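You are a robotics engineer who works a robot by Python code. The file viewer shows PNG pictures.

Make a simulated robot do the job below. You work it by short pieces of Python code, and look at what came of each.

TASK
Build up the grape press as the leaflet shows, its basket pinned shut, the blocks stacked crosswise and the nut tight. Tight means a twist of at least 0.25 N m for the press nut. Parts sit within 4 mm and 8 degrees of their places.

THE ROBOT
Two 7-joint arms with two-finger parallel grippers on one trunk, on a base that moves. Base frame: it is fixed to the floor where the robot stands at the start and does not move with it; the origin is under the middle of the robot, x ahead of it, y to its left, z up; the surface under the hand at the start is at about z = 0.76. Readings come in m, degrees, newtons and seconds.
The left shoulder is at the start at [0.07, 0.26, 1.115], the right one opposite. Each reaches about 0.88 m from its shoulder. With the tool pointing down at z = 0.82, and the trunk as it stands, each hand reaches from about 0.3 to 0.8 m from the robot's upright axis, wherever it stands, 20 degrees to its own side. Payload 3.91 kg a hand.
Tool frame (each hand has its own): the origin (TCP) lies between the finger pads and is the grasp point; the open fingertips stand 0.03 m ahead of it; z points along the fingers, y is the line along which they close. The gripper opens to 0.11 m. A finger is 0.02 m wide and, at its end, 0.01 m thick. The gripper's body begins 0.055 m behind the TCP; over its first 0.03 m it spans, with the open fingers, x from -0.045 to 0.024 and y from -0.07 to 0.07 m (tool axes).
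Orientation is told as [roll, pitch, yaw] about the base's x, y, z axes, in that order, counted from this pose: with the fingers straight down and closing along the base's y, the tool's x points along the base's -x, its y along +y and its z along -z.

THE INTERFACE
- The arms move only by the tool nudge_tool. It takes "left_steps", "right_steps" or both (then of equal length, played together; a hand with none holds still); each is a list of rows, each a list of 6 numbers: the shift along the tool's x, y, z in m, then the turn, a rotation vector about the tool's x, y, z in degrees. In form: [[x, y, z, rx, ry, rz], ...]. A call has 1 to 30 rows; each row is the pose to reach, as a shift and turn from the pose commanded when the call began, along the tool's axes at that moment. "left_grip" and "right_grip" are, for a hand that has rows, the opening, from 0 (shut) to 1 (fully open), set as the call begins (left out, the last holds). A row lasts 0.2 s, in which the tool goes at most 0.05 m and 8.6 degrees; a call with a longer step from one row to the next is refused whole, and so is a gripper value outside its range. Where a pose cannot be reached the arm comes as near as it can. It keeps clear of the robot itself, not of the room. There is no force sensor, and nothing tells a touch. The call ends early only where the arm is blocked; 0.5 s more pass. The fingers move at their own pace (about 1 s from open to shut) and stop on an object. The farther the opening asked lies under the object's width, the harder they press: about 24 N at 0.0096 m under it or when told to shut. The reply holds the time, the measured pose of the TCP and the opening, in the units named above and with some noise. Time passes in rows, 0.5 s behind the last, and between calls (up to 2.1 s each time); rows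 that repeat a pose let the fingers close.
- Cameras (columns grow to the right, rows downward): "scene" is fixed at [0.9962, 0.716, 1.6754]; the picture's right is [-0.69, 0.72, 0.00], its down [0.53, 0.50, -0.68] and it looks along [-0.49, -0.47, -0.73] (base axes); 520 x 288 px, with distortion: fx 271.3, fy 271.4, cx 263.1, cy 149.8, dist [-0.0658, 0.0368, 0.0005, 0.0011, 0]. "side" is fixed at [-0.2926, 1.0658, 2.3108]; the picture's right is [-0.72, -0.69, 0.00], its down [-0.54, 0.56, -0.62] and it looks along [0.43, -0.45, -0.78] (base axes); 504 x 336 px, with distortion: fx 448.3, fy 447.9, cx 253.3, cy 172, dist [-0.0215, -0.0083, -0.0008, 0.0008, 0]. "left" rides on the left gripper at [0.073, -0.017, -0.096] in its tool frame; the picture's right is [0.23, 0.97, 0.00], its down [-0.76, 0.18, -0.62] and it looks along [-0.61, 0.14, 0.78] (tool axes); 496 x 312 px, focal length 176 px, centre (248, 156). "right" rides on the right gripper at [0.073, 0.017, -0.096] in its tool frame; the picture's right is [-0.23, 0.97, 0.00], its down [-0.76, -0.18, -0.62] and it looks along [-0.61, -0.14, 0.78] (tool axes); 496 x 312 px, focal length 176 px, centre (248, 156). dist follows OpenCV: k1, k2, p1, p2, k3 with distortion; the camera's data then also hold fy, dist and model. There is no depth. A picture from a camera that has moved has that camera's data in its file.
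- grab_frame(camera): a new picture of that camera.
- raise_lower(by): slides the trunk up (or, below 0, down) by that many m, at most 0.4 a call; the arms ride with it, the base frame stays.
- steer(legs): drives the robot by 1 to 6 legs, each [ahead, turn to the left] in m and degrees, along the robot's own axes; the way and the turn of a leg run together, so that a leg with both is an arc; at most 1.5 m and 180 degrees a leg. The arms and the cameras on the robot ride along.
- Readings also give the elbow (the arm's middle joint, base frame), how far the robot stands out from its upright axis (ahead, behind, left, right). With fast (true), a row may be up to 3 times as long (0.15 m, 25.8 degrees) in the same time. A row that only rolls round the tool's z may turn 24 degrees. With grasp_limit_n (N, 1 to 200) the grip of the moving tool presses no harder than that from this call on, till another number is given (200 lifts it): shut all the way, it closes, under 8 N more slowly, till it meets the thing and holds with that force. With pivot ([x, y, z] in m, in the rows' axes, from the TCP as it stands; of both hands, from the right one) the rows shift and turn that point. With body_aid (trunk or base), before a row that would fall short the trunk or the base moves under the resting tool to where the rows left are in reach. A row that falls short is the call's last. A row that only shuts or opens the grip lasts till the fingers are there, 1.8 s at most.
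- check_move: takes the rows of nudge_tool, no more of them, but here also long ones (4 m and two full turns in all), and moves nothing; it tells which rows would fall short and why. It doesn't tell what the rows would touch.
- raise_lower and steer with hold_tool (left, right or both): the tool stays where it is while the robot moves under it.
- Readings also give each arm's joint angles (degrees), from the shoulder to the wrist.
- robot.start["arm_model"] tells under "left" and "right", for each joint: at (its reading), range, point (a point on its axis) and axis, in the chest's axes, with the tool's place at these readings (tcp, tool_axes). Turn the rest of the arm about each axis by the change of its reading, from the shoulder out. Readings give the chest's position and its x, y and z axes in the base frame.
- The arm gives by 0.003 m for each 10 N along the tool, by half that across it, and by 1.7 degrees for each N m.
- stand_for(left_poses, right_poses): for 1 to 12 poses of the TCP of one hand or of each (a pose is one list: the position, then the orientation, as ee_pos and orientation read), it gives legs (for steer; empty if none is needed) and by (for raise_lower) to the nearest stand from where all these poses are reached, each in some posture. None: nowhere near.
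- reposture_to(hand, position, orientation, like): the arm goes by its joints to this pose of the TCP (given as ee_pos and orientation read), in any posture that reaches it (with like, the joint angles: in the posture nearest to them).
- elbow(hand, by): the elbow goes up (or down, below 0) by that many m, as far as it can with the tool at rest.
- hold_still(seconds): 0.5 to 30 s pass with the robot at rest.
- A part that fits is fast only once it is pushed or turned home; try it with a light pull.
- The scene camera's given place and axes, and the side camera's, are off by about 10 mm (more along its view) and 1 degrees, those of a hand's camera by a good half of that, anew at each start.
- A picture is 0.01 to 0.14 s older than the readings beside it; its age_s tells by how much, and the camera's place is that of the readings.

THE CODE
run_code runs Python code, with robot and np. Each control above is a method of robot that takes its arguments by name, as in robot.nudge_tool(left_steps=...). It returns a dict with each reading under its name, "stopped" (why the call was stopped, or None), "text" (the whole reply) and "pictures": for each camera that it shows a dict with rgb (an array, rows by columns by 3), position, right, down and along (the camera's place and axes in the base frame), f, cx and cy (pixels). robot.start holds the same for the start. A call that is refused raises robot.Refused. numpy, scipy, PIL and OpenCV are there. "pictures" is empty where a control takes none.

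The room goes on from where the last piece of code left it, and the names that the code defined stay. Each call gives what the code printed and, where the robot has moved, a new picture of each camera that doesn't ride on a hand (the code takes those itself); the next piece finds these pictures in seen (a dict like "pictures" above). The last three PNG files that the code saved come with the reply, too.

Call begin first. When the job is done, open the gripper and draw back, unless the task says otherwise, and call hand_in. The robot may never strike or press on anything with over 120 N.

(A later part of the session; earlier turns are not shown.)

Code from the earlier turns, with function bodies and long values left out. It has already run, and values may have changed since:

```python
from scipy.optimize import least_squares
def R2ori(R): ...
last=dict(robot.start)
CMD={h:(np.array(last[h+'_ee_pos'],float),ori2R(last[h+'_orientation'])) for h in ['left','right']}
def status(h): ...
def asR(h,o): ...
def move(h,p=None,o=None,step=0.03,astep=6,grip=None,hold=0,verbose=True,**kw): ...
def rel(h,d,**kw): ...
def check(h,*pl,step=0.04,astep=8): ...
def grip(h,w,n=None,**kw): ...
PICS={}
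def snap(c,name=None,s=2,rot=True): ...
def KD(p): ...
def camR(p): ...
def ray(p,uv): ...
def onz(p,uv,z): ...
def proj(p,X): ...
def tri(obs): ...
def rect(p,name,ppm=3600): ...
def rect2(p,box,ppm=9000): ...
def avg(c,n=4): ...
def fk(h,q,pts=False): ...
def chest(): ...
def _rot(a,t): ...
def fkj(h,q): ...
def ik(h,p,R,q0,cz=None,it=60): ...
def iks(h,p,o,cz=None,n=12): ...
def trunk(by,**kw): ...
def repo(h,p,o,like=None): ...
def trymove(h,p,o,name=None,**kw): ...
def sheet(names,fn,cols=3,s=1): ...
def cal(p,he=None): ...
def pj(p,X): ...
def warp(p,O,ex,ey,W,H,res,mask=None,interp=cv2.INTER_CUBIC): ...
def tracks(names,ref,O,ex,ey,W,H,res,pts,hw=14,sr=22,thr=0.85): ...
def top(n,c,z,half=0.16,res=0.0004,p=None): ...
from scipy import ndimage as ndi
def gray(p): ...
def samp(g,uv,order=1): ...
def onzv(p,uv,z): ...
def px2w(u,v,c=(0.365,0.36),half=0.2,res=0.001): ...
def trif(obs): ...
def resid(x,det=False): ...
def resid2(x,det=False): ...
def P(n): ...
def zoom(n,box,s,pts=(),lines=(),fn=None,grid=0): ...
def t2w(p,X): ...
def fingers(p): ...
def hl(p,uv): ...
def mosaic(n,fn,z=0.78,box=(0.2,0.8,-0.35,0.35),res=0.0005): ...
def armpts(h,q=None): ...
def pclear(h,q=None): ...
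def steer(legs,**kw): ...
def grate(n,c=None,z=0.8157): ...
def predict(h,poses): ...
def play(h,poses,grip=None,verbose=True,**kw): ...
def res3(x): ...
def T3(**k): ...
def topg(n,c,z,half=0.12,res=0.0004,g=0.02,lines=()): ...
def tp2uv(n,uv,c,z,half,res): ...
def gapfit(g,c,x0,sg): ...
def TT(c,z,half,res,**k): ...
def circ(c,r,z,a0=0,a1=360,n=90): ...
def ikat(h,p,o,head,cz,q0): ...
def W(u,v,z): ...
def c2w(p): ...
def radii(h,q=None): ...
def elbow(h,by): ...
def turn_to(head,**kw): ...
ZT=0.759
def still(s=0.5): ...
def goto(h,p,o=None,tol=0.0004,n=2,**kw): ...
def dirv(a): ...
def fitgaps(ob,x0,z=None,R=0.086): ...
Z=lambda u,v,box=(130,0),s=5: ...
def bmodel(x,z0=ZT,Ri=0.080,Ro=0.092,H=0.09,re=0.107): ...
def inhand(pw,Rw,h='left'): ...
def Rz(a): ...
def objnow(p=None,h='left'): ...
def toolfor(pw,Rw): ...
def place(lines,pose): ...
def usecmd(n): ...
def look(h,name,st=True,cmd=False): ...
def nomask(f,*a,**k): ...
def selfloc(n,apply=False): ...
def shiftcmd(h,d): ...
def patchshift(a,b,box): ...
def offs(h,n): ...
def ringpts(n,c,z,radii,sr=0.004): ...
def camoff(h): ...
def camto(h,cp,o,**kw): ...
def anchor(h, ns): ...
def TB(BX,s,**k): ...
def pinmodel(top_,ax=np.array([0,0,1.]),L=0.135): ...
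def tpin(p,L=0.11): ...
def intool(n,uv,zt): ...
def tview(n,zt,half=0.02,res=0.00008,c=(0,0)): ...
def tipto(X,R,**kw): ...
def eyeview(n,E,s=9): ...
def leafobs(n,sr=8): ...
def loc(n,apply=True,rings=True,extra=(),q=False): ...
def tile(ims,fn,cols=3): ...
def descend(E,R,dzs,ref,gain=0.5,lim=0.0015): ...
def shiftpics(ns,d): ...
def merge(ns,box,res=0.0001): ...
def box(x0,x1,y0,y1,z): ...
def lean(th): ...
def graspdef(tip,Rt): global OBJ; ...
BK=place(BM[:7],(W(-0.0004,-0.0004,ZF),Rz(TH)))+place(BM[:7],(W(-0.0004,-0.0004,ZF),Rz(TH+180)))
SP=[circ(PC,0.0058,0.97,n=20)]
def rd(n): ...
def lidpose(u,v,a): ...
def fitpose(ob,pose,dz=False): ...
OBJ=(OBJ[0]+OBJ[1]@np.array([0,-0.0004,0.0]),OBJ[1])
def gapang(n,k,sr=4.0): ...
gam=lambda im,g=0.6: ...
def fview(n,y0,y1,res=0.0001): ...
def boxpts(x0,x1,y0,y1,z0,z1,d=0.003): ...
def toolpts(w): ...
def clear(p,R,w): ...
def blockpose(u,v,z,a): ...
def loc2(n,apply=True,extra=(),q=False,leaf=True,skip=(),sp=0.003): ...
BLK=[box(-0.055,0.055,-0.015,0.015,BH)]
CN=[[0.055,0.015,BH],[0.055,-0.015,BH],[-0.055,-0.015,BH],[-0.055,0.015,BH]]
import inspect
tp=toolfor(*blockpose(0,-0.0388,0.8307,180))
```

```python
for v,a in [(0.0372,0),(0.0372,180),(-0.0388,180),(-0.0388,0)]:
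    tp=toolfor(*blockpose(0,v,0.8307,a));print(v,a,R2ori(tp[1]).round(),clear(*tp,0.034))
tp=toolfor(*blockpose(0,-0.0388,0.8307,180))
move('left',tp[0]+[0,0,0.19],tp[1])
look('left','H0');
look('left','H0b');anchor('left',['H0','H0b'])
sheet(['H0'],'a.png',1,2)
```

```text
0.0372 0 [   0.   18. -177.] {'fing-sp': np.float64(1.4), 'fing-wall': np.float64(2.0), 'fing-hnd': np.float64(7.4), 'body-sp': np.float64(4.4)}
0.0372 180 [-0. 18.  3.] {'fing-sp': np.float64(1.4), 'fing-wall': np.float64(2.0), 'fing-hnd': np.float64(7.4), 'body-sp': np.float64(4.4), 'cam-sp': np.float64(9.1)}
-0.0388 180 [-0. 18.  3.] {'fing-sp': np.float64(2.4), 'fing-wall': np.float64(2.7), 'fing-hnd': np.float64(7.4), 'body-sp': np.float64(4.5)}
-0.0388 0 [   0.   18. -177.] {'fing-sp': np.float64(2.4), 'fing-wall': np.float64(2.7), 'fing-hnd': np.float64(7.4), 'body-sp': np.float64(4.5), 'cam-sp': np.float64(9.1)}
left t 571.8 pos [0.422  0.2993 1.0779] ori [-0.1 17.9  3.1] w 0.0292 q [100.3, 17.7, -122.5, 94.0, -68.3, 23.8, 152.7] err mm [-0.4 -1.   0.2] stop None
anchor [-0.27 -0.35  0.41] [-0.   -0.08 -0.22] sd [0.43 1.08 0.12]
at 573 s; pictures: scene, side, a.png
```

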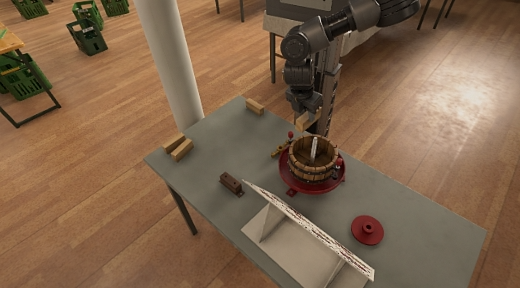

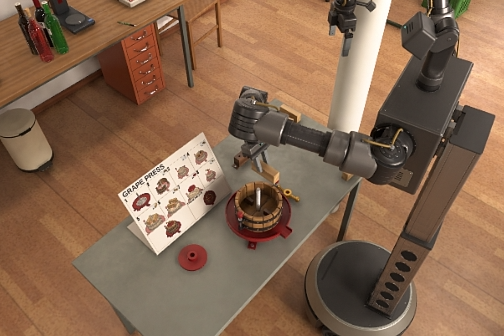

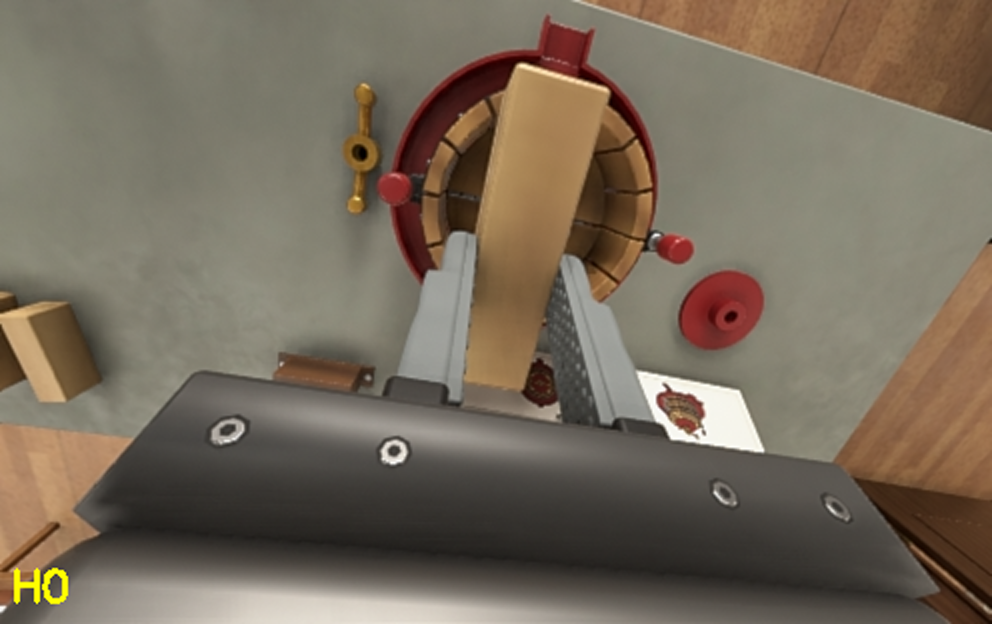

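```python
x=loc2('H0',apply=False,leaf=False)
move('left',[0.40,0.33,1.09],[0,-12,3.2])
look('left','H1',cmd=True)
x=loc2('H1',apply=False)
move('left',[0.38,0.39,1.09],[0,-12,3.2])
look('left','H2',cmd=True)
x=loc2('H2',apply=False)
sheet(['H1','H2'],'a.png',2,1.5)
```

```text
H0 true-assumed mm [1.5  0.56 0.13] deg [ 0.02 -0.01 -0.14] n 0 gaps [0, 1, 6, 7, 8, 9, 12, 13] [-0.   0.  -0.1  0.2 -0.1  0.1 -0.1  0.1]
left t 574.2 pos [0.4001 0.3305 1.0906] ori [ -0.1 -12.1   3.2] w 0.0291 q [104.1, 33.0, -121.7, 124.2, -60.7, -14.9, 166.2] err mm [0.1 0.5 0.6] stop None
H1 true-assumed mm [1.04 1.52 1.69] deg [-0.07 -0.07  0.07] n 41 gaps [0, 1, 2, 3, 7, 8] [-0.   0.5  0.4 -0.2  0.7  0.1]
left t 575.7 pos [0.379  0.3902 1.0908] ori [ -0.2 -12.1   3.3] w 0.0291 q [104.7, 43.9, -123.9, 125.1, -59.6, -15.4, 155.7] err mm [-1.   0.2  0.8] stop None
H2 true-assumed mm [0.06 1.63 1.44] deg [-0.08 -0.04  0.03] n 30 gaps [0, 1, 2, 3, 8] [-0.1  0.5  0.2 -0.1  0.4]
at 576 s; pictures: scene, side, a.png
```

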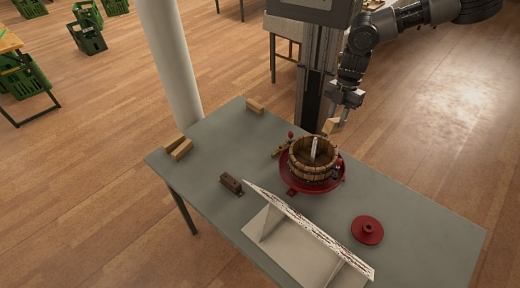

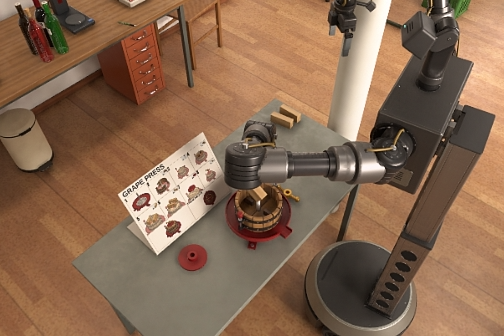

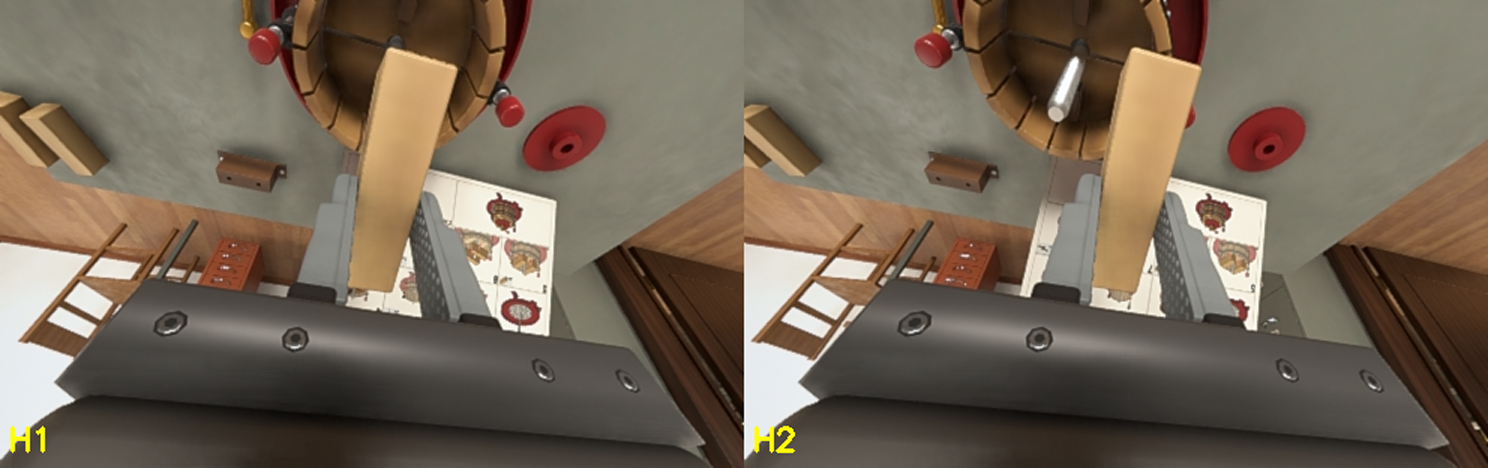

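```python
shiftcmd('left',np.array([0.0009,0.0012,0.0013]))
TG=blockpose(0,-0.0385,0.8307,180);tp=toolfor(*TG)
move('left',tp[0]+[0,0,0.19],tp[1])
move('left',tp[0]+[0,0,0.12],tp[1],step=0.02)
look('left','H3',cmd=True);x=loc2('H3',apply=False,leaf=False)
move('left',tp[0]+[0,0,0.075],tp[1],step=0.015)
look('left','H4',cmd=True);x=loc2('H4',apply=False,leaf=False)
ims=[zoom(n,(130,0,380,210),3.5,lines=BK+SP+place(BLK,objnow(PICS[n]))) for n in ('H3','H4')];tile(ims,'a.png',2)
print(rd('H3')*1000,rd('H4')*1000)
```

```text
left t 577.7 pos [0.422  0.2992 1.0765] ori [ 0.1 17.7  3.4] w 0.0291 q [99.5, 18.0, -121.9, 94.2, -68.6, 22.9, 153.0] err mm [-0.4 -1.4 -1.2] stop None
left t 579.1 pos [0.4222 0.2992 1.0075] ori [ 0.2 17.7  3.3] w 0.0291 q [90.9, 16.5, -122.2, 87.3, -67.2, 17.7, 149.2] err mm [-0.2 -1.4 -0.2] stop None
H3 true-assumed mm [ 1.36 -0.19 -0.  ] deg [ 0.01 -0.02 -0.06] n 0 gaps [0, 7, 8, 9, 10, 11, 12, 13] [-0.   0.  -0.   0.1 -0.  -0.2  0.   0.1]
left t 580.5 pos [0.4226 0.3003 0.9627] ori [ 0.1 17.8  3.4] w 0.0291 q [85.8, 14.8, -123.6, 81.5, -65.0, 15.7, 146.3] err mm [ 0.2 -0.3 -0. ] stop None
H4 true-assumed mm [ 1.32 -0.05 -0.01] deg [-0.02 -0.01 -0.05] n 0 gaps [0, 1, 7, 8, 9, 10, 11, 12, 13] [-0.2  0.   0.1 -0.2  0.1  0.1 -0.2  0.1  0.1]
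[ 0.492  -0.6746 -0.3103] [ 0.292  -0.4746 -0.0603]
at 581 s; pictures: scene, side, a.png
```

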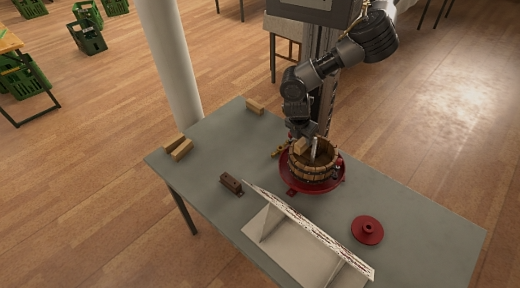

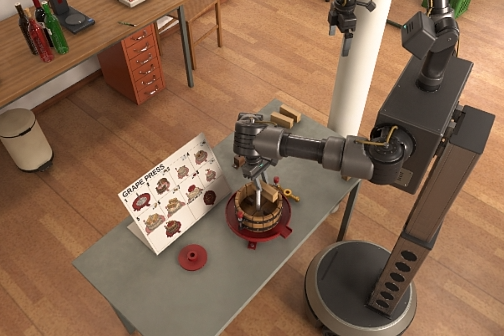

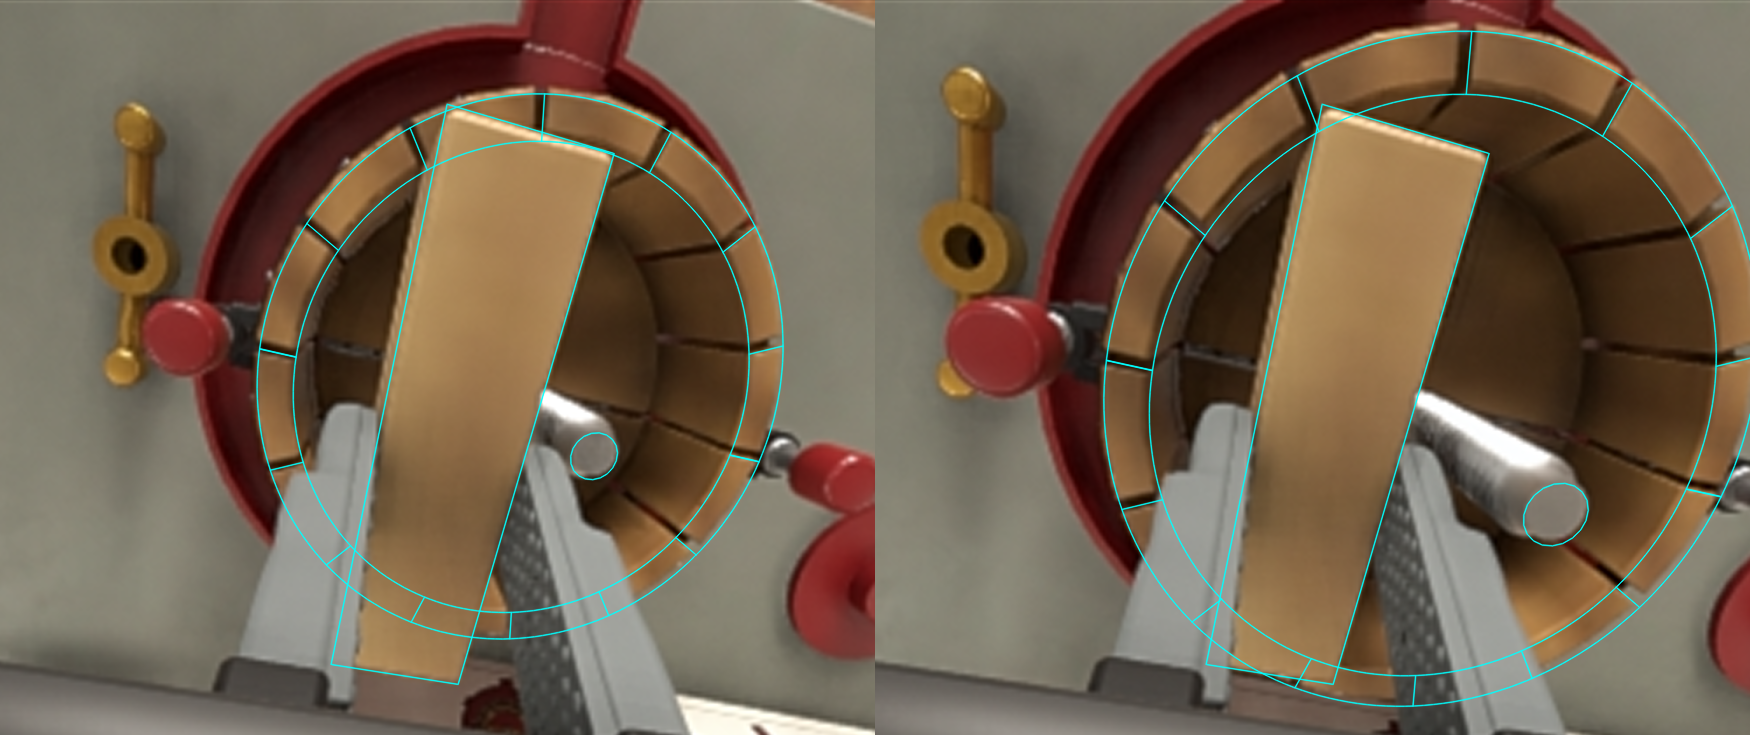

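```python
shiftcmd('left',np.array([0.0005,0,0]))
def down(tp,hs,pre,lim=0.0025,box=(190,25,310,75),step=0.008):
    prev=None;ns=[]
    for i,hh in enumerate(hs):
        move('left',tp[0]+[0,0,hh],tp[1],step=step,verbose=False)
        n=pre+str(i);look('left',n,cmd=True);ns.append(n);r=rd(n);x=loc2(n,apply=False,leaf=False,q=True)
        ps=patchshift(ns[0],n,box) if box else None
        print(n,hh,'rd',(r*1000).round(1),'loc',(x[:3]*1000).round(1),'inhand',ps,'w',last['left_gripper_width'])
        if r[2]>lim or np.abs(r[:2]).max()>0.003: print('contact?');break
    return ns
ns=down(tp,[0.072,0.062,0.04,0.02,0.01],'I',box=(252,24,310,56))
ims=[zoom(n,(130,0,380,210),3.5,lines=BK+SP+place(BLK,objnow(PICS[n]))) for n in ns[-2:]];tile(ims,'a.png',2)
```

```text
I0 0.072 rd [-1.  -0.8 -0.8] loc [ 0.7 -0.6 -0.2] inhand [0.01 0.   1.  ] w 0.0291
I1 0.062 rd [-0.5 -0.5  0.1] loc [ 0.9 -0.5 -0.3] inhand [ 0.12 -0.02  0.97] w 0.0291
I2 0.04 rd [-0.5  0.3 -0.1] loc [ 0.4 -0.9 -0.6] inhand [0.17 0.01 0.96] w 0.0291
I3 0.02 rd [-0.4 -0.8  0.3] loc [ 0.7 -0.9 -0.6] inhand [0.34 0.21 0.91] w 0.0291
I4 0.01 rd [-0.7 -0.7  0.2] loc [ 0.9 -1.  -0.8] inhand [1.26 0.73 0.88] w 0.0291
at 587 s; pictures: scene, side, a.png
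```

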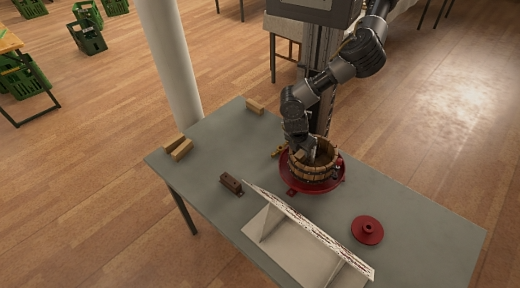

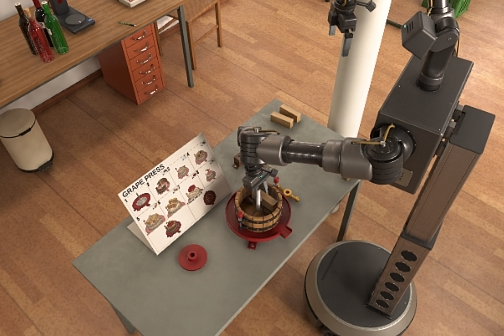

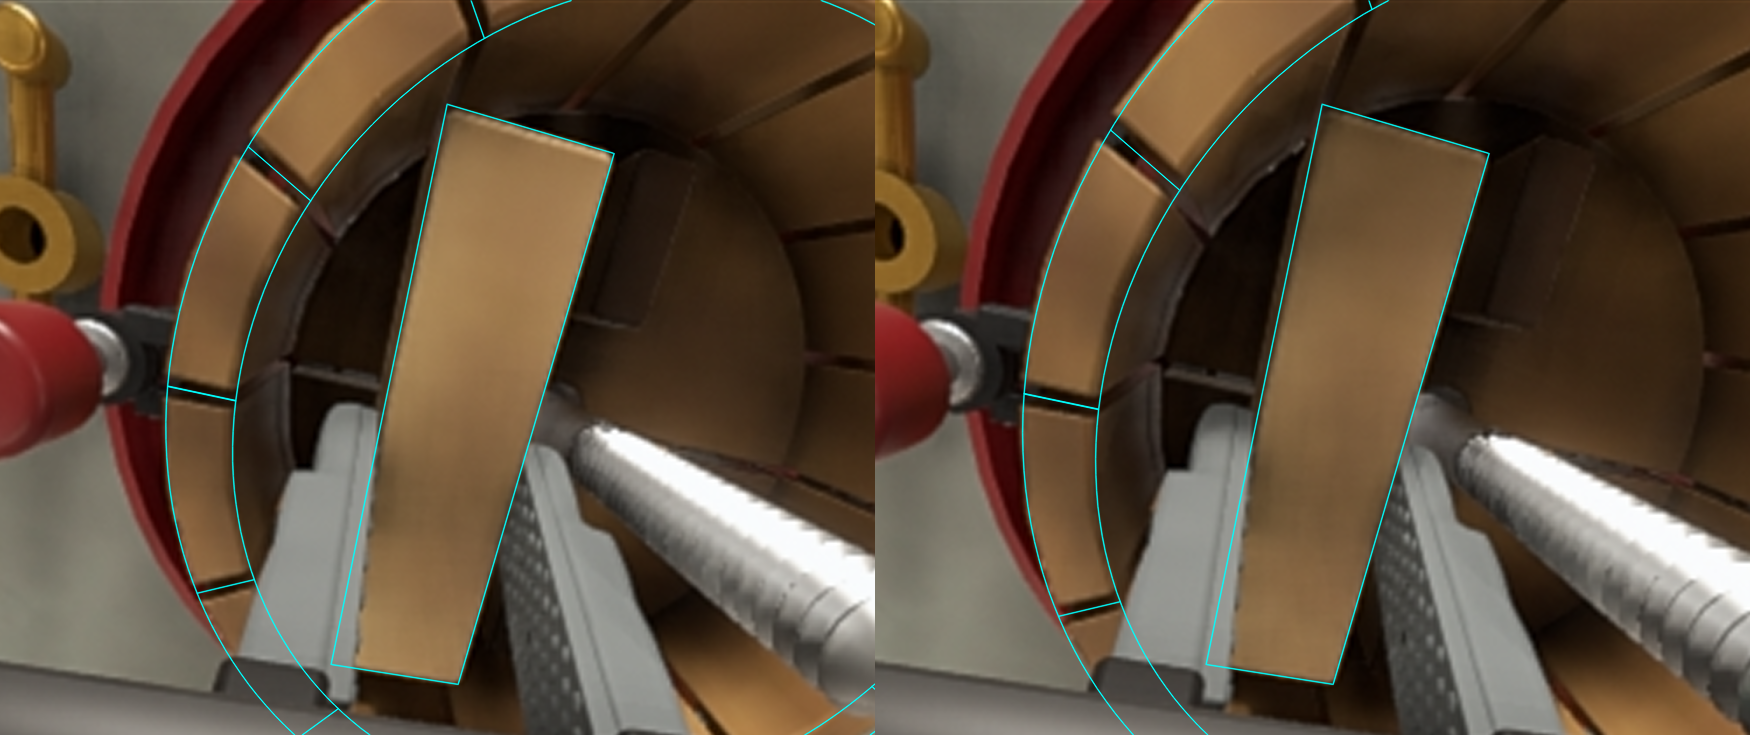

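```python
shiftcmd('left',np.array([0.0002,-0.0005,-0.0003]))
ns=down(tp,[0.006,0.003,0.001,-0.001,-0.003],'J',box=(150,20,200,140),lim=0.0022)
for a,b in zip(ns[:-1],ns[1:]): print(a,b,patchshift(a,b,(140,80,185,140)),patchshift(a,b,(252,24,310,56)))
ims=[zoom(n,(130,0,380,210),3.5,lines=BK+SP+place(BLK,objnow(PICS[n]))) for n in ns[-2:]];tile(ims,'a.png',2)
```

```text
J0 0.006 rd [-1.7 -1.   1. ] loc [-0.3 -0.9 -0.9] inhand [ 0. -0.  1.] w 0.0291
J1 0.003 rd [-0.3 -0.6  1.8] loc [0.4 0.3 0.3] inhand [-0.75 -1.1   0.98] w 0.0291
J2 0.001 rd [-0.2 -0.7  3.8] loc [0.8 1.1 0.8] inhand [-0.7  -1.16  0.98] w 0.0291
contact?
J0 J1 [-0.88 -1.05  0.99] [ 0.   -0.11  0.99]
J1 J2 [ 0.06 -0.06  1.  ] [0.04 0.02 1.  ]
at 591 s; pictures: scene, side, a.png
```

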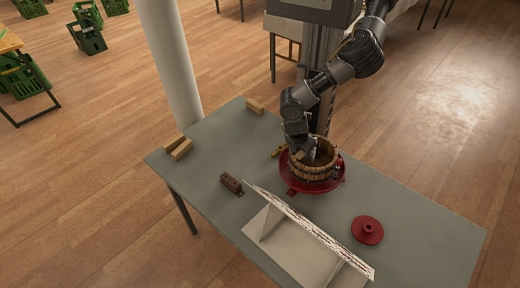

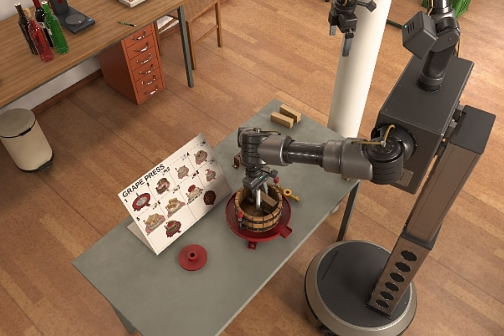

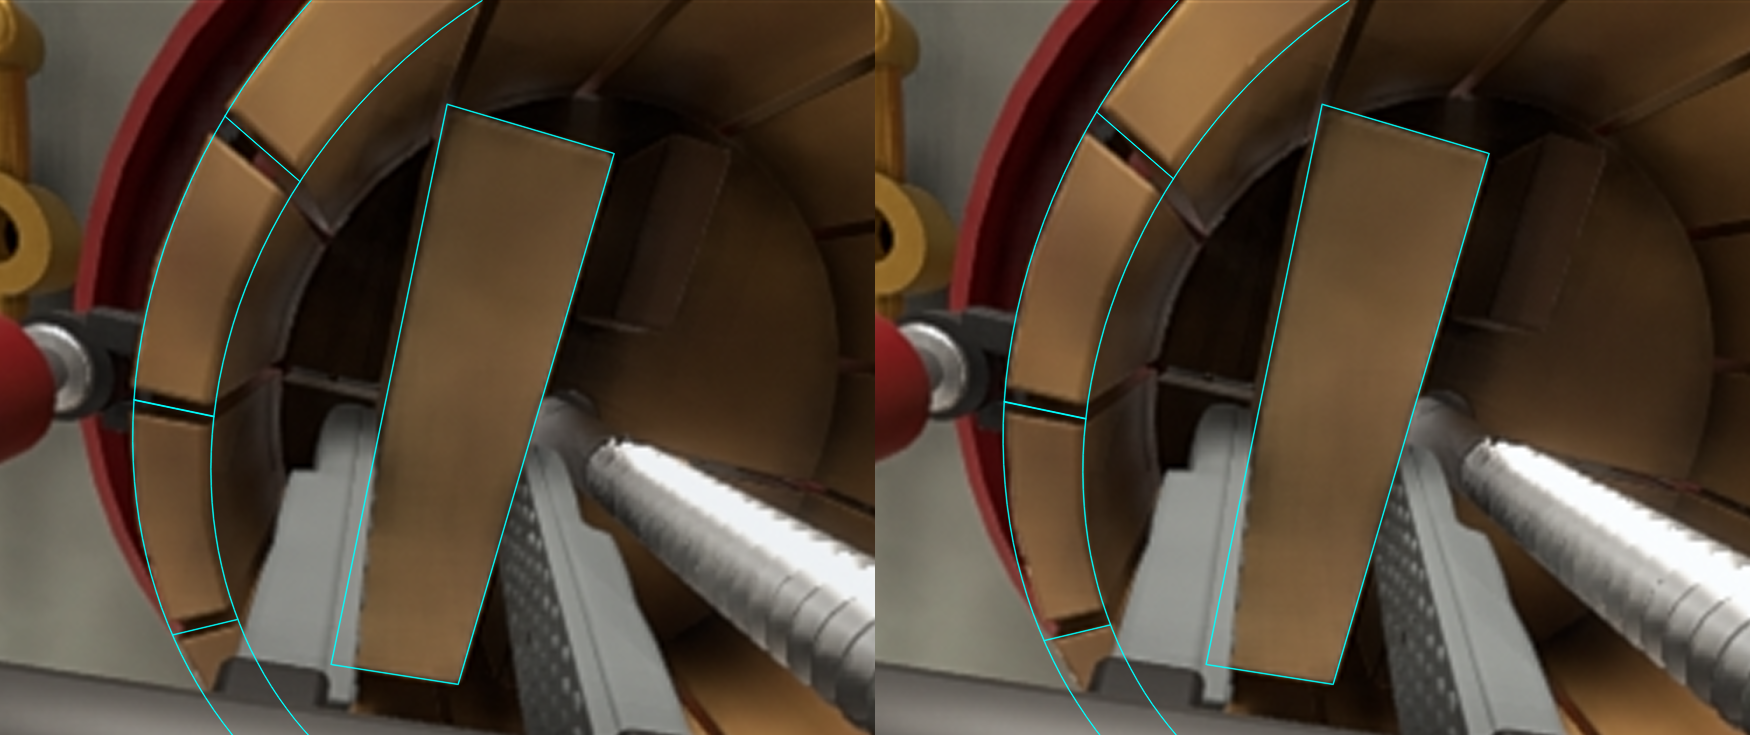

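```python
move('left',tp[0]+[0,0,0.004],tp[1],verbose=False)
look('left','K0',cmd=True)
grip('left',0.035)
look('left','K1',cmd=True);print(patchshift('K0','K1',(140,80,185,140)),patchshift('K0','K1',(252,24,310,56)),rd('K1')*1000)
move('left',tp[0]+[0,0,0.025],tp[1],step=0.005)
look('left','K2',cmd=True)
move('left',tp[0]+[0,0,0.06],tp[1],step=0.01)
look('left','K3',cmd=True)
move('left',tp[0]+[0,0,0.13],tp[1],step=0.02)
look('left','K4',cmd=True)
TG2=(TG[0]+[0,0,0.0045],TG[1])
ims=[zoom(n,(130,0,380,210),3.5,lines=BK+SP+place(BLK,TG2)) for n in ['K1','K2','K3','K4']];tile(ims,'a.png',2)
```

```text
left t 592.3 pos [0.4213 0.3001 0.8919] ori [ 0.2 18.   3.3] w 0.0353 q [76.6, 11.5, -124.1, 68.8, -62.9, 13.7, 139.6] err mm [-1.1 -0.5  0.2] stop None
[-0.84 -0.16  0.99] [ 0.31 -0.88  0.99] [-0.758  -0.5746  0.0897]
left t 594.3 pos [0.4222 0.3    0.9128] ori [ 0.2 18.   3.3] w 0.0353 q [78.7, 13.0, -122.5, 72.7, -64.8, 13.2, 141.2] err mm [-0.2 -0.6  0.1] stop None
left t 596.2 pos [0.4212 0.3004 0.9466] ori [ 0.2 18.   3.3] w 0.0353 q [83.3, 14.8, -121.9, 79.1, -66.3, 14.3, 144.4] err mm [-1.2 -0.2 -1.1] stop None
left t 598.3 pos [0.4212 0.3003 1.0173] ori [ 0.2 18.   3.3] w 0.0353 q [90.0, 17.8, -117.4, 87.4, -72.2, 16.5, 148.1] err mm [-1.2 -0.3 -0.4] stop None
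at 599 s; pictures: scene, side, a.png
```

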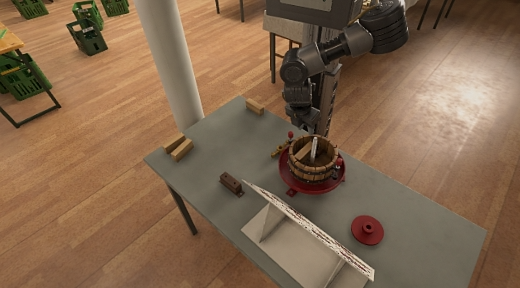

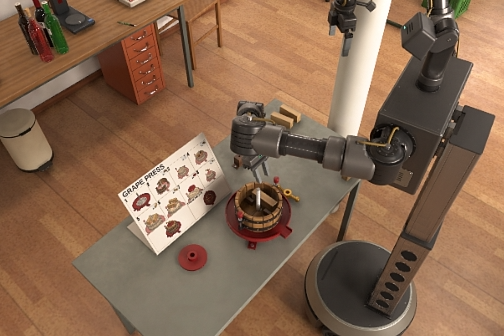

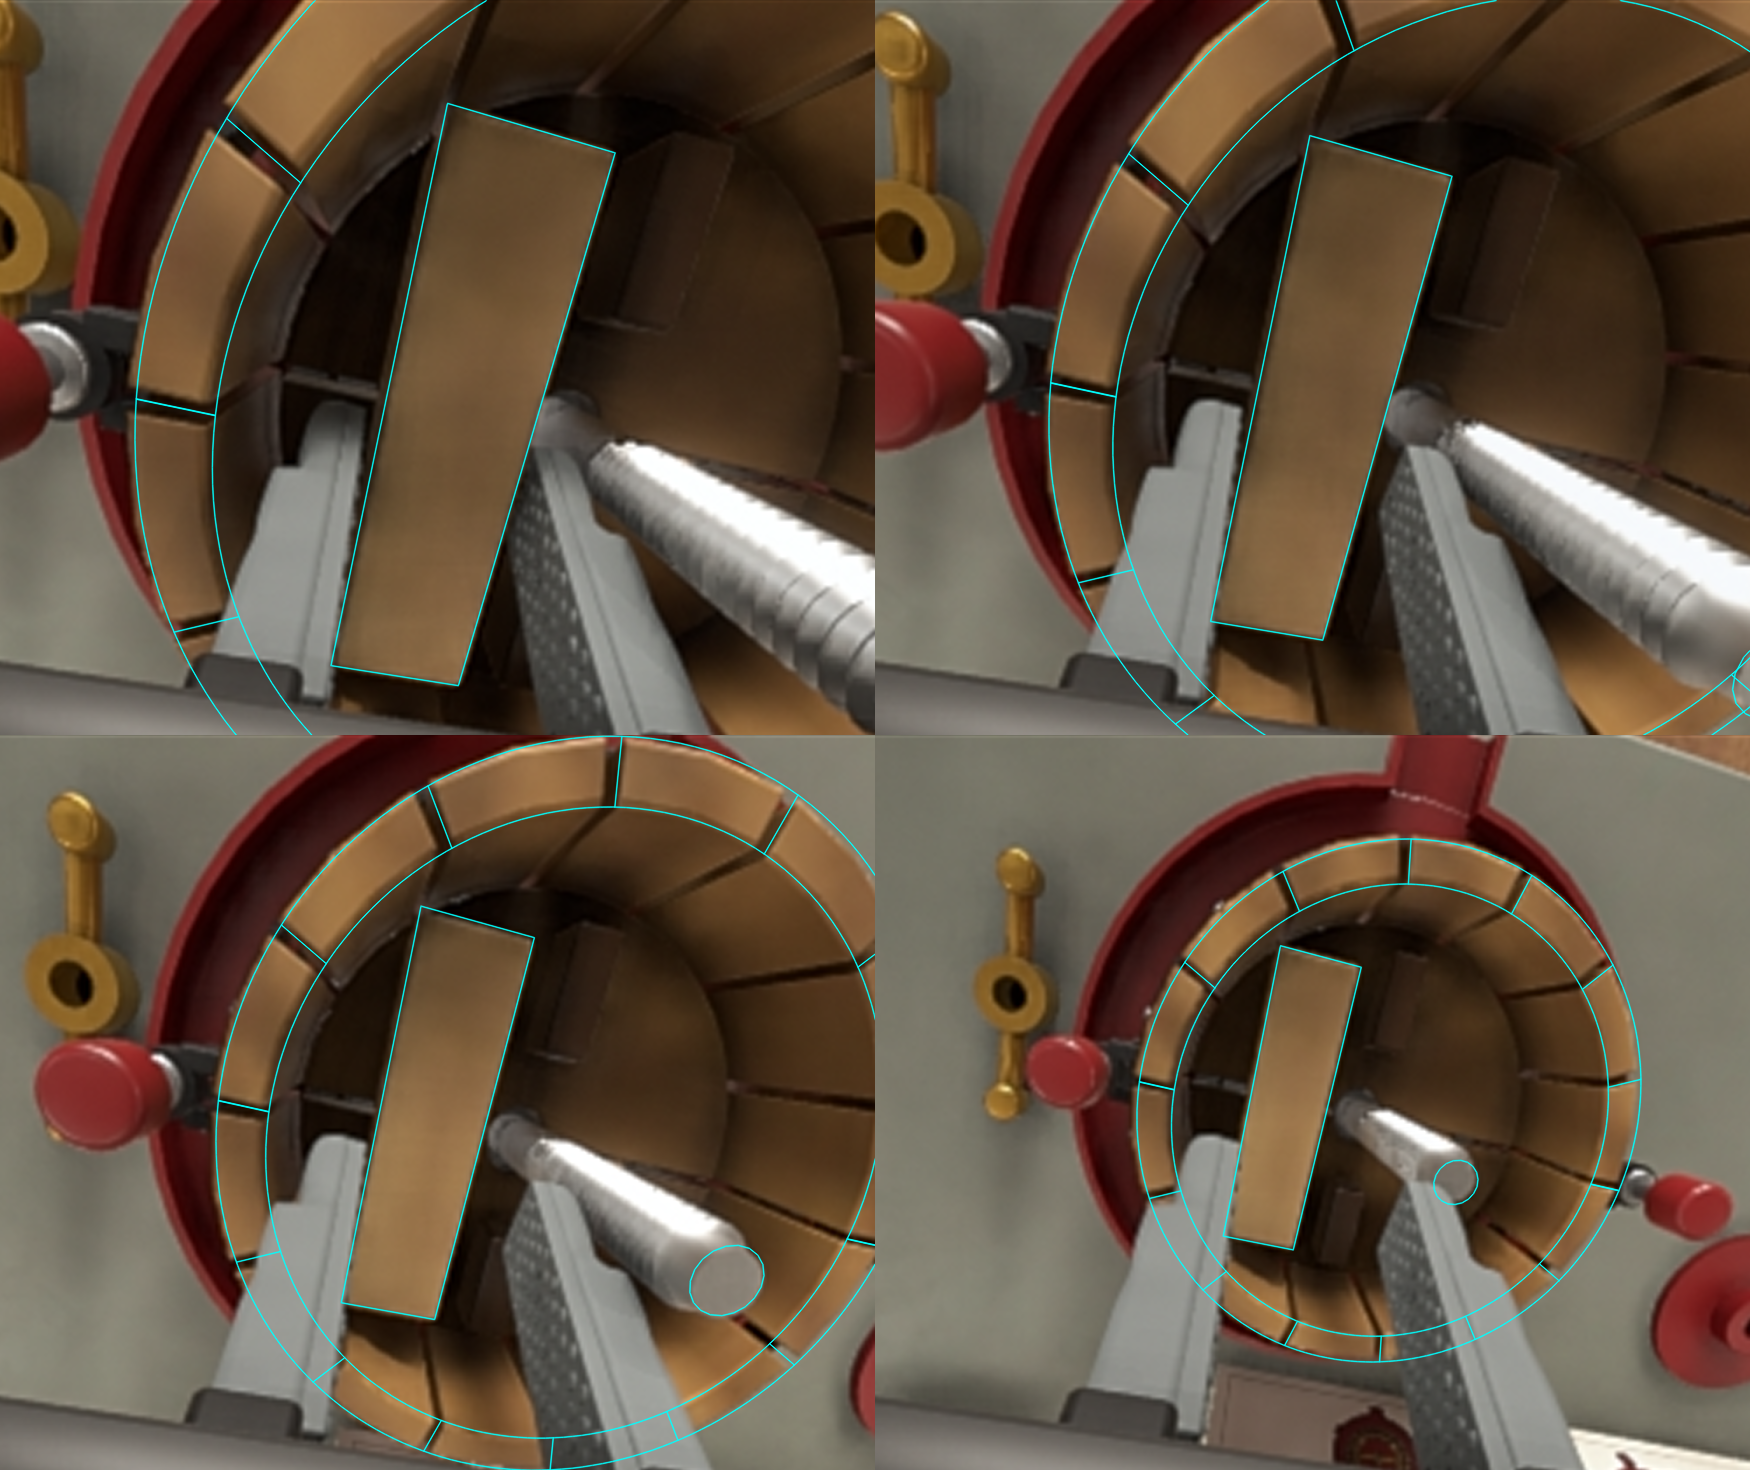

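```python
move('left',[0.42,0.30,1.04],[0,18,3.2],grip=0.8)
move('left',[0.42,0.40,1.03],[0,12,3.2]);look('left','K5',cmd=True);loc2('K5',leaf=False)
move('left',[0.40,0.43,1.03],[0,0,3.2]);look('left','K6',cmd=True);loc2('K6')
def blk(H,L=0.11,Wd=0.03):
    c=[(-L/2,-Wd/2),(L/2,-Wd/2),(L/2,Wd/2),(-L/2,Wd/2),(-L/2,-Wd/2)]
    return [[(x,y,z) for x,y in c] for z in (0,H)]+[[(x,y,0),(x,y,H)] for x,y in c[:4]]
ims=[]
for n in ['K5','K6']:
    c=proj(P(n),W(0,-0.02,0.85))[0];b=(int(c[0])-60,int(c[1])-60,int(c[0])+60,int(c[1])+60)
    ims+=[gam(zoom(n,b,6),0.6),gam(zoom(n,b,6,lines=place(blk(0.0465),TG)),0.6)]
tile(ims,'a.png',2)
```

```text
left t 599.8 pos [0.4204 0.2993 1.0401] ori [ 0.2 17.8  3.4] w 0.0885 q [93.4, 18.8, -117.3, 91.3, -72.6, 18.3, 150.4] err mm [ 0.4 -0.7  0.1] stop None
left t 601.3 pos [0.4176 0.3992 1.0284] ori [ 0.1 12.1  3.5] w 0.0885 q [95.4, 30.3, -122.6, 92.1, -67.8, 12.9, 139.9] err mm [-2.4 -0.8 -1.6] stop None
K5 true-assumed mm [-0.66  1.49 -0.36] deg [0.03 0.05 0.05] n 0 gaps [0, 1, 4, 5, 6, 7, 8, 9, 13] [-0.1  0.2 -0.3 -0.1  0.1  0.3 -0.  -0.2  0. ]
left t 603.4 pos [0.3975 0.4295 1.0293] ori [0.  0.  3.2] w 0.0885 q [96.3, 41.8, -122.0, 105.3, -62.0, -2.5, 141.1] err mm [-2.5 -0.5 -0.7] stop None
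K6 true-assumed mm [-1.52  2.   -0.36] deg [-0.04  0.13  0.1 ] n 32 gaps [0, 1, 2, 5, 6, 7, 8, 9] [ 0.2  0.4  0.1  0.1  0.2  0.4 -0.1 -0. ]
at 604 s; pictures: scene, side, a.png
```

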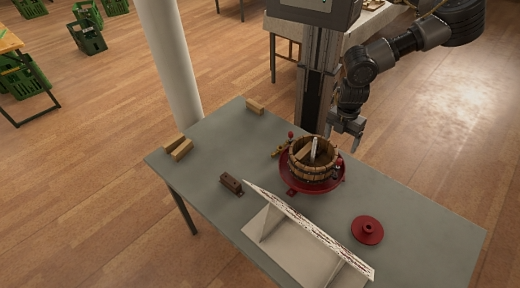

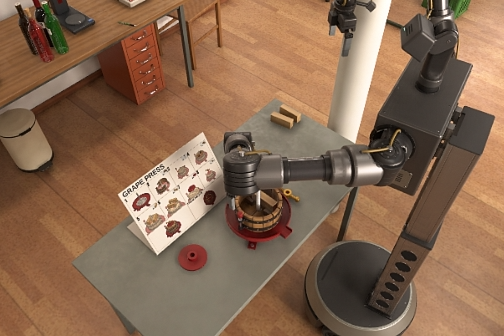

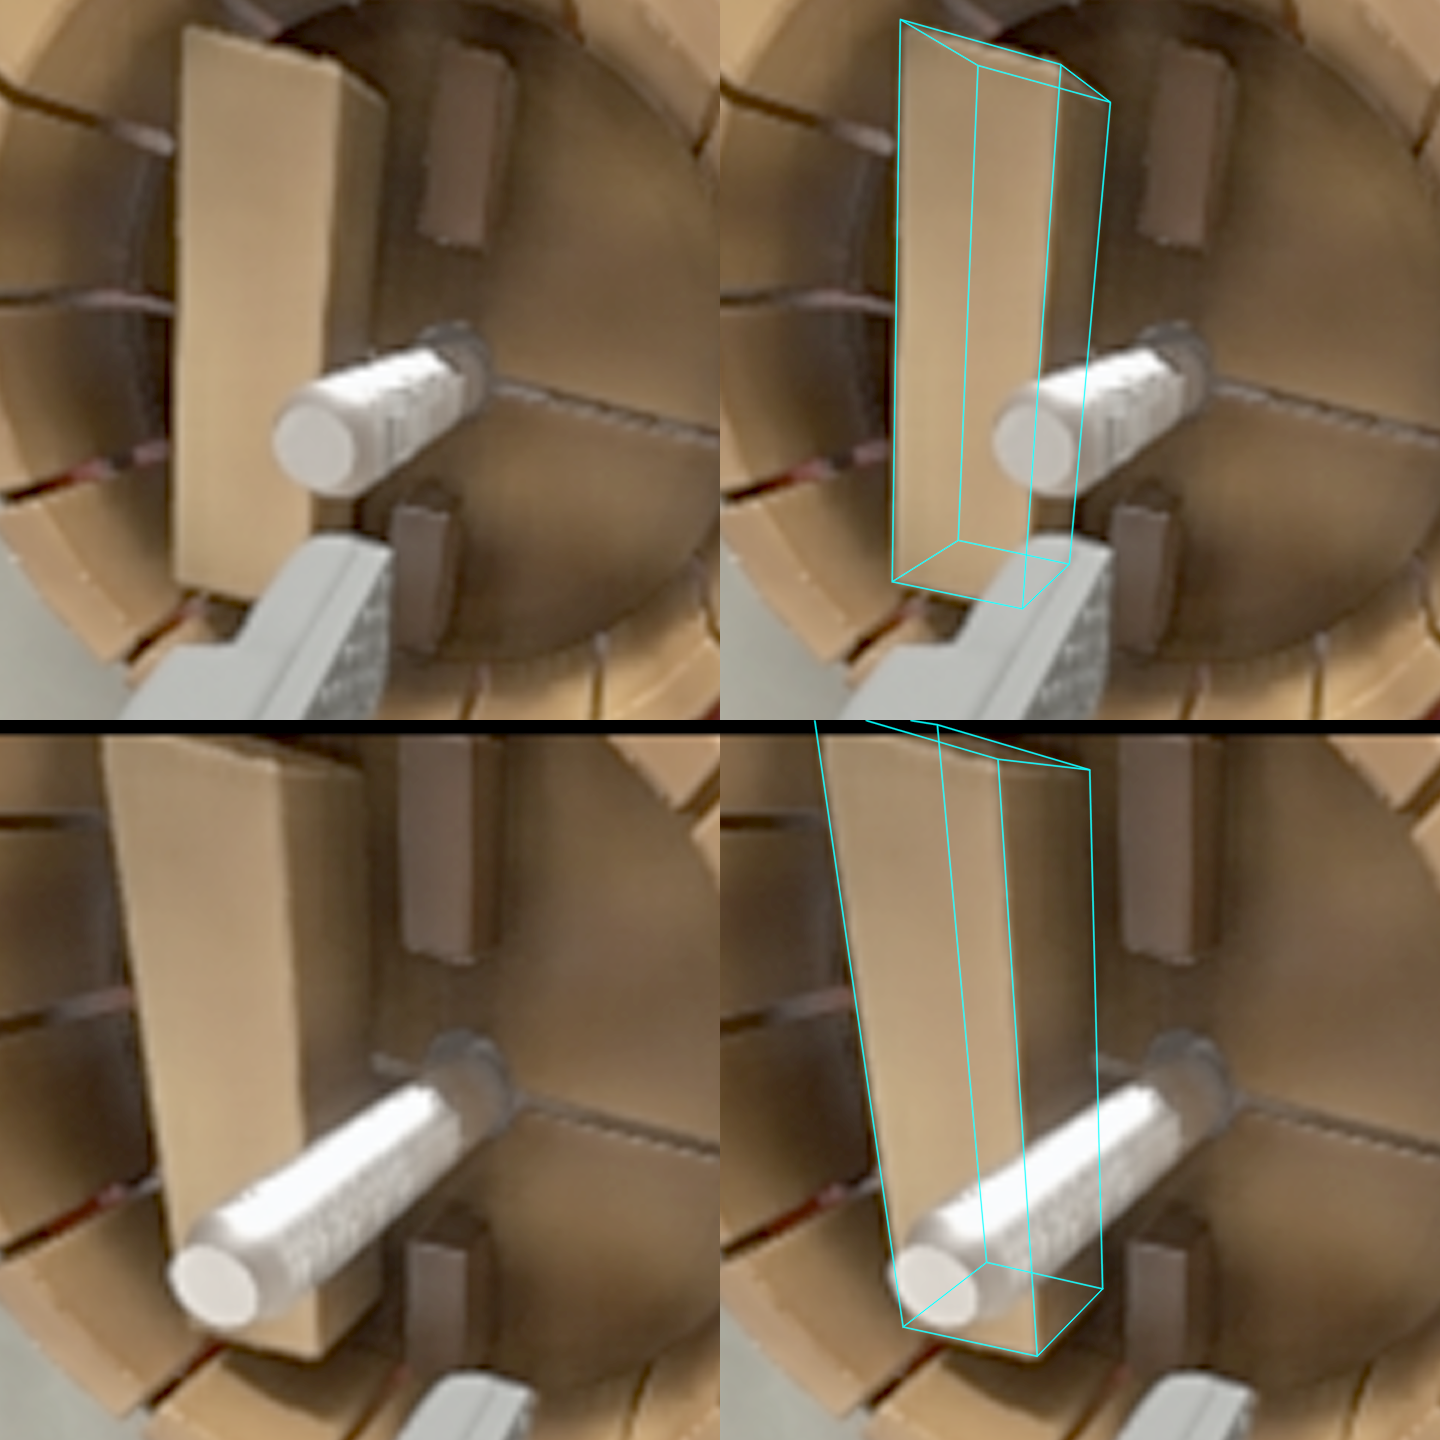

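```python
BH=0.044
q0=last['left_joint angles']
for hd in (-14,-25,-35):
  for yaw in (-90,-270):
    q=list(q0);q[6]=0 if yaw==-90 else -150
    print(hd,yaw,ikat('left',[0.285,-0.11,0.815],[0,18,yaw],hd,1.33,q),ikat('left',[0.285,-0.11,0.95],[0,18,yaw],hd,1.33,q))
print(radii('right'),last['right_ee_pos'],last['right_elbow'])
```

```text
-14 -90 (array([  65.,  -23., -121.,   74.,  -81.,   -9.,  117.]), np.float64(0.0048), 0, array([ 0.38, -0.  ,  1.17])) (array([  89.,  -23., -116.,   98.,  -77.,    8.,  135.]), np.float64(0.0177), 0, array([ 0.42, -0.01,  1.31]))
-14 -270 (array([ 50.,   7., -99., 102., -61., -46., -86.]), np.float64(0.0), 23, array([0.41, 0.18, 1.08])) (array([  81.,   -3., -111.,  123.,  -64.,  -32.,  -46.]), np.float64(0.0), 20, array([0.48, 0.1 , 1.26]))
-25 -90 (array([  67.,  -14., -121.,   86.,  -77.,   -9.,  130.]), np.float64(0.0), 7, array([ 0.42, -0.04,  1.18])) (array([  90.,  -15., -118.,  108.,  -73.,    6.,  147.]), np.float64(0.0), 8, array([ 0.44, -0.06,  1.31]))
-25 -270 (array([ 49.,  15., -99., 110., -61., -51., -77.]), np.float64(0.0), 23, array([0.45, 0.15, 1.08])) (array([  82.,    2., -115.,  131.,  -65.,  -38.,  -32.]), np.float64(0.0), 13, array([0.51, 0.04, 1.27]))
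-35 -90 (array([  68.,   -5., -121.,   95.,  -75.,  -11.,  139.]), np.float64(0.0), 9, array([ 0.45, -0.07,  1.17])) (array([  89.,   -7., -119.,  117.,  -71.,    3.,  157.]), np.float64(0.0), 13, array([ 0.47, -0.1 ,  1.31]))
-35 -270 (array([ 46.,  23., -97., 116., -61., -57., -71.]), np.float64(0.0), 23, array([0.49, 0.13, 1.08])) (array([  84.,    4., -122.,  139.,  -66.,  -45.,  -17.]), np.float64(0.0), 5, array([ 0.52, -0.04,  1.28]))
[0.269 0.311 0.401 0.346 0.401 0.401 0.402] [0.3996, -0.0421, 1.4457] [0.2802, -0.2873, 1.7333]
at 604 s; pictures: none, as the robot has not moved
```

```python
move('left',[0.41,0.30,1.08],[0,0,-60],grip=0.6)
move('left',[0.40,0.20,1.08],[0,0,-150])
move('left',[0.38,0.15,1.08],[0,10,-236])
turn_to(-20)
trunk(-0.07)
move('left',[0.30,-0.09,0.99],[0,18,-270])
look('left','L0');look('left','L0b');anchor('left',['L0','L0b'])
sheet(['L0'],'a.png',1,2)
```

```text
left t 607.2 pos [0.4084 0.3001 1.0797] ori [  0.2  -0.1 -60.1] w 0.0662 q [102.3, 25.6, -119.5, 114.0, -63.6, 0.4, 102.0] err mm [-1.6  0.1 -0.3] stop None
left t 610.7 pos [0.3988 0.2004 1.0795] ori [   0.     0.3 -150. ] w 0.0662 q [104.7, 9.9, -121.3, 115.4, -58.2, 1.3, 28.1] err mm [-1.2  0.4 -0.5] stop None
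left t 614.1 pos [0.3792 0.1486 1.0798] ori [ -0.4   9.9 123.9] w 0.0662 q [105.3, 7.4, -123.0, 122.6, -48.5, -9.3, -50.8] err mm [-0.8 -1.4 -0.2] stop None
base [-0.0034, 0.0011, -19.4] [0.0018, 0.0012, 1.3892] None
pillar 0.176 0.269
chest [0.0002, 0.0011, 1.3202] None
left t 619.1 pos [ 0.3012 -0.0875  0.9881] ori [ 0.  17.9 89.7] w 0.0662 q [99.2, -1.6, -122.6, 134.8, -48.7, -30.3, -35.6] err mm [ 1.2  2.5 -1.9] stop None
anchor [ 0.85  2.94 -1.4 ] [ 0.18 -0.01 -0.27] sd [0.4  0.79 0.3 ]
at 620 s; pictures: scene, side, a.png
```

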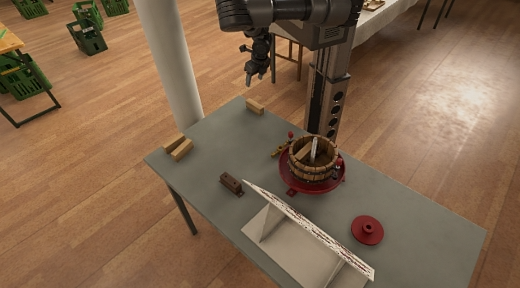

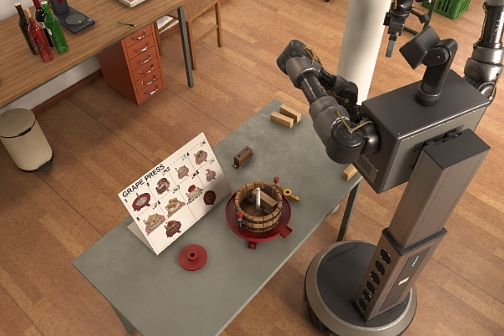

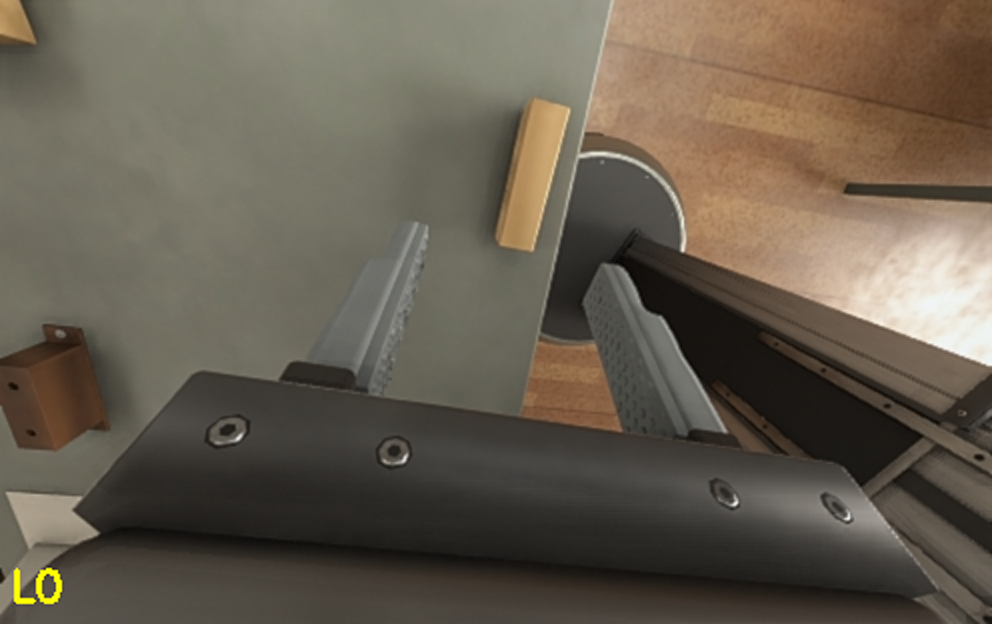

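```python
print(CN)
def topfit(ns,pose,H=None,dz=False,sr=(4,2.5,1.5),L=0.11,Wd=0.03,skip=None,q=False):
    H=BH if H is None else H
    a0=np.degrees(np.arctan2(pose[1][1,0],pose[1][0,0]))
    c=np.array([(-L/2,-Wd/2,H),(L/2,-Wd/2,H),(L/2,Wd/2,H),(-L/2,Wd/2,H)])
    mk=lambda x:(pose[0]+np.array([x[0],x[1],x[3] if dz else 0]),Rz(a0+x[2]))
    x=np.zeros(4)
    for s in sr:
        obs=[];p_,R_=mk(x)
        for n in ns:
            p=P(n);rgb=p['rgb'].astype(float);ch=[rgb[...,0],rgb[...,0]-rgb[...,2]]
            for k in range(4):
                A,B=c[k],c[(k+1)%4]
                for t in (np.linspace(0.08,0.92,14) if k%2==0 else np.linspace(0.2,0.8,6)):
                    X=A+t*(B-A);uv=pj(p,p_+R_@X)[0];d=pj(p,p_+R_@(X+0.02*(B-A)))[0]-uv;d/=np.linalg.norm(d);nn=np.array([d[1],-d[0]])
                    ce=pj(p,p_+R_@np.array([X[0]*0.9,X[1]*0.5,H]))[0]
                    if nn@(uv-ce)<0: nn=-nn
                    if not(3<uv[0]<492 and 3<uv[1]<198): continue
                    tt=np.arange(-s-1,s+1.01,0.1);pts=uv+tt[:,None]*nn
                    pr=[np.mean([samp(g,pts+j*d) for j in(-1,0,1)],0) for g in ch]
                    if np.isnan(pr[0]).any(): continue
                    g=-ndi.gaussian_filter1d(pr[0]+0.7*pr[1],4,order=1)[10:-10]*10;i=g.argmax()
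                    if g[i]<6 or i==0 or i==len(g)-1: continue
                    obs.append((p,X,uv+tt[10+i]*nn,nn,k,n))
        def r(x):
            p_,R_=mk(x);return np.r_[[(pj(p,p_+R_@X)[0]-u)@nn for p,X,u,nn,k,n in obs],x[3]*50]
        f=least_squares(r,x,loss='cauchy',f_scale=0.5,x_scale=[1e-3,1e-3,1,1e-3]);x=f.x
    if not q:
        print('d',(x*[1000,1000,1,1000]).round(2),'n',len(obs),{(n,k):round(float(np.median([e for e,o in zip(f.fun,obs) if o[4]==k and o[5]==n])),2) for n in ns for k in range(4) if any(o[4]==k and o[5]==n for o in obs)})
    return mk(x)
def blkinit(n,uv4,z=None):
    X=onzv(P(n),np.array(uv4,float),ZT+BH if z is None else z);c=X.mean(0);u,s,vt=np.linalg.svd(X[:,:2]-c[:2]);a=np.degrees(np.arctan2(vt[0,1],vt[0,0]))%180
    print(c,a,s);return np.r_[c[:2],ZT],a
c,a=blkinit('L0',np.array([(534,98),(570,107),(532,251),(500,246)])/2)
B2=(c,Rz(a-180))   # block x = tool -x side convention checked below
B2=topfit(['L0'],B2)
graspdef([-0.009,0,BH-0.0135],lean(-18))
for aa in (0,180):
    t=toolfor(B2[0],Rz(aa)@B2[1]);print(aa,t[0],R2ori(t[1]))
```

```text
[[0.055, 0.015, 0.042], [0.055, -0.015, 0.042], [-0.055, -0.015, 0.042], [-0.055, 0.015, 0.042]]
[ 0.2737 -0.1322  0.803 ] 89.6070962094275 [0.1094 0.0274]
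d [ 0.77 -0.21 -0.05  0.  ] n 38 {('L0', 0): 0.29, ('L0', 1): 0.25, ('L0', 2): 0.34, ('L0', 3): 0.3}
0 [ 0.2746 -0.1142  0.818 ] [ 0.     18.     89.5561]
180 [ 0.2743 -0.1507  0.818 ] [  0.      18.     -90.4439]
at 620 s; pictures: none, as the robot has not moved
```

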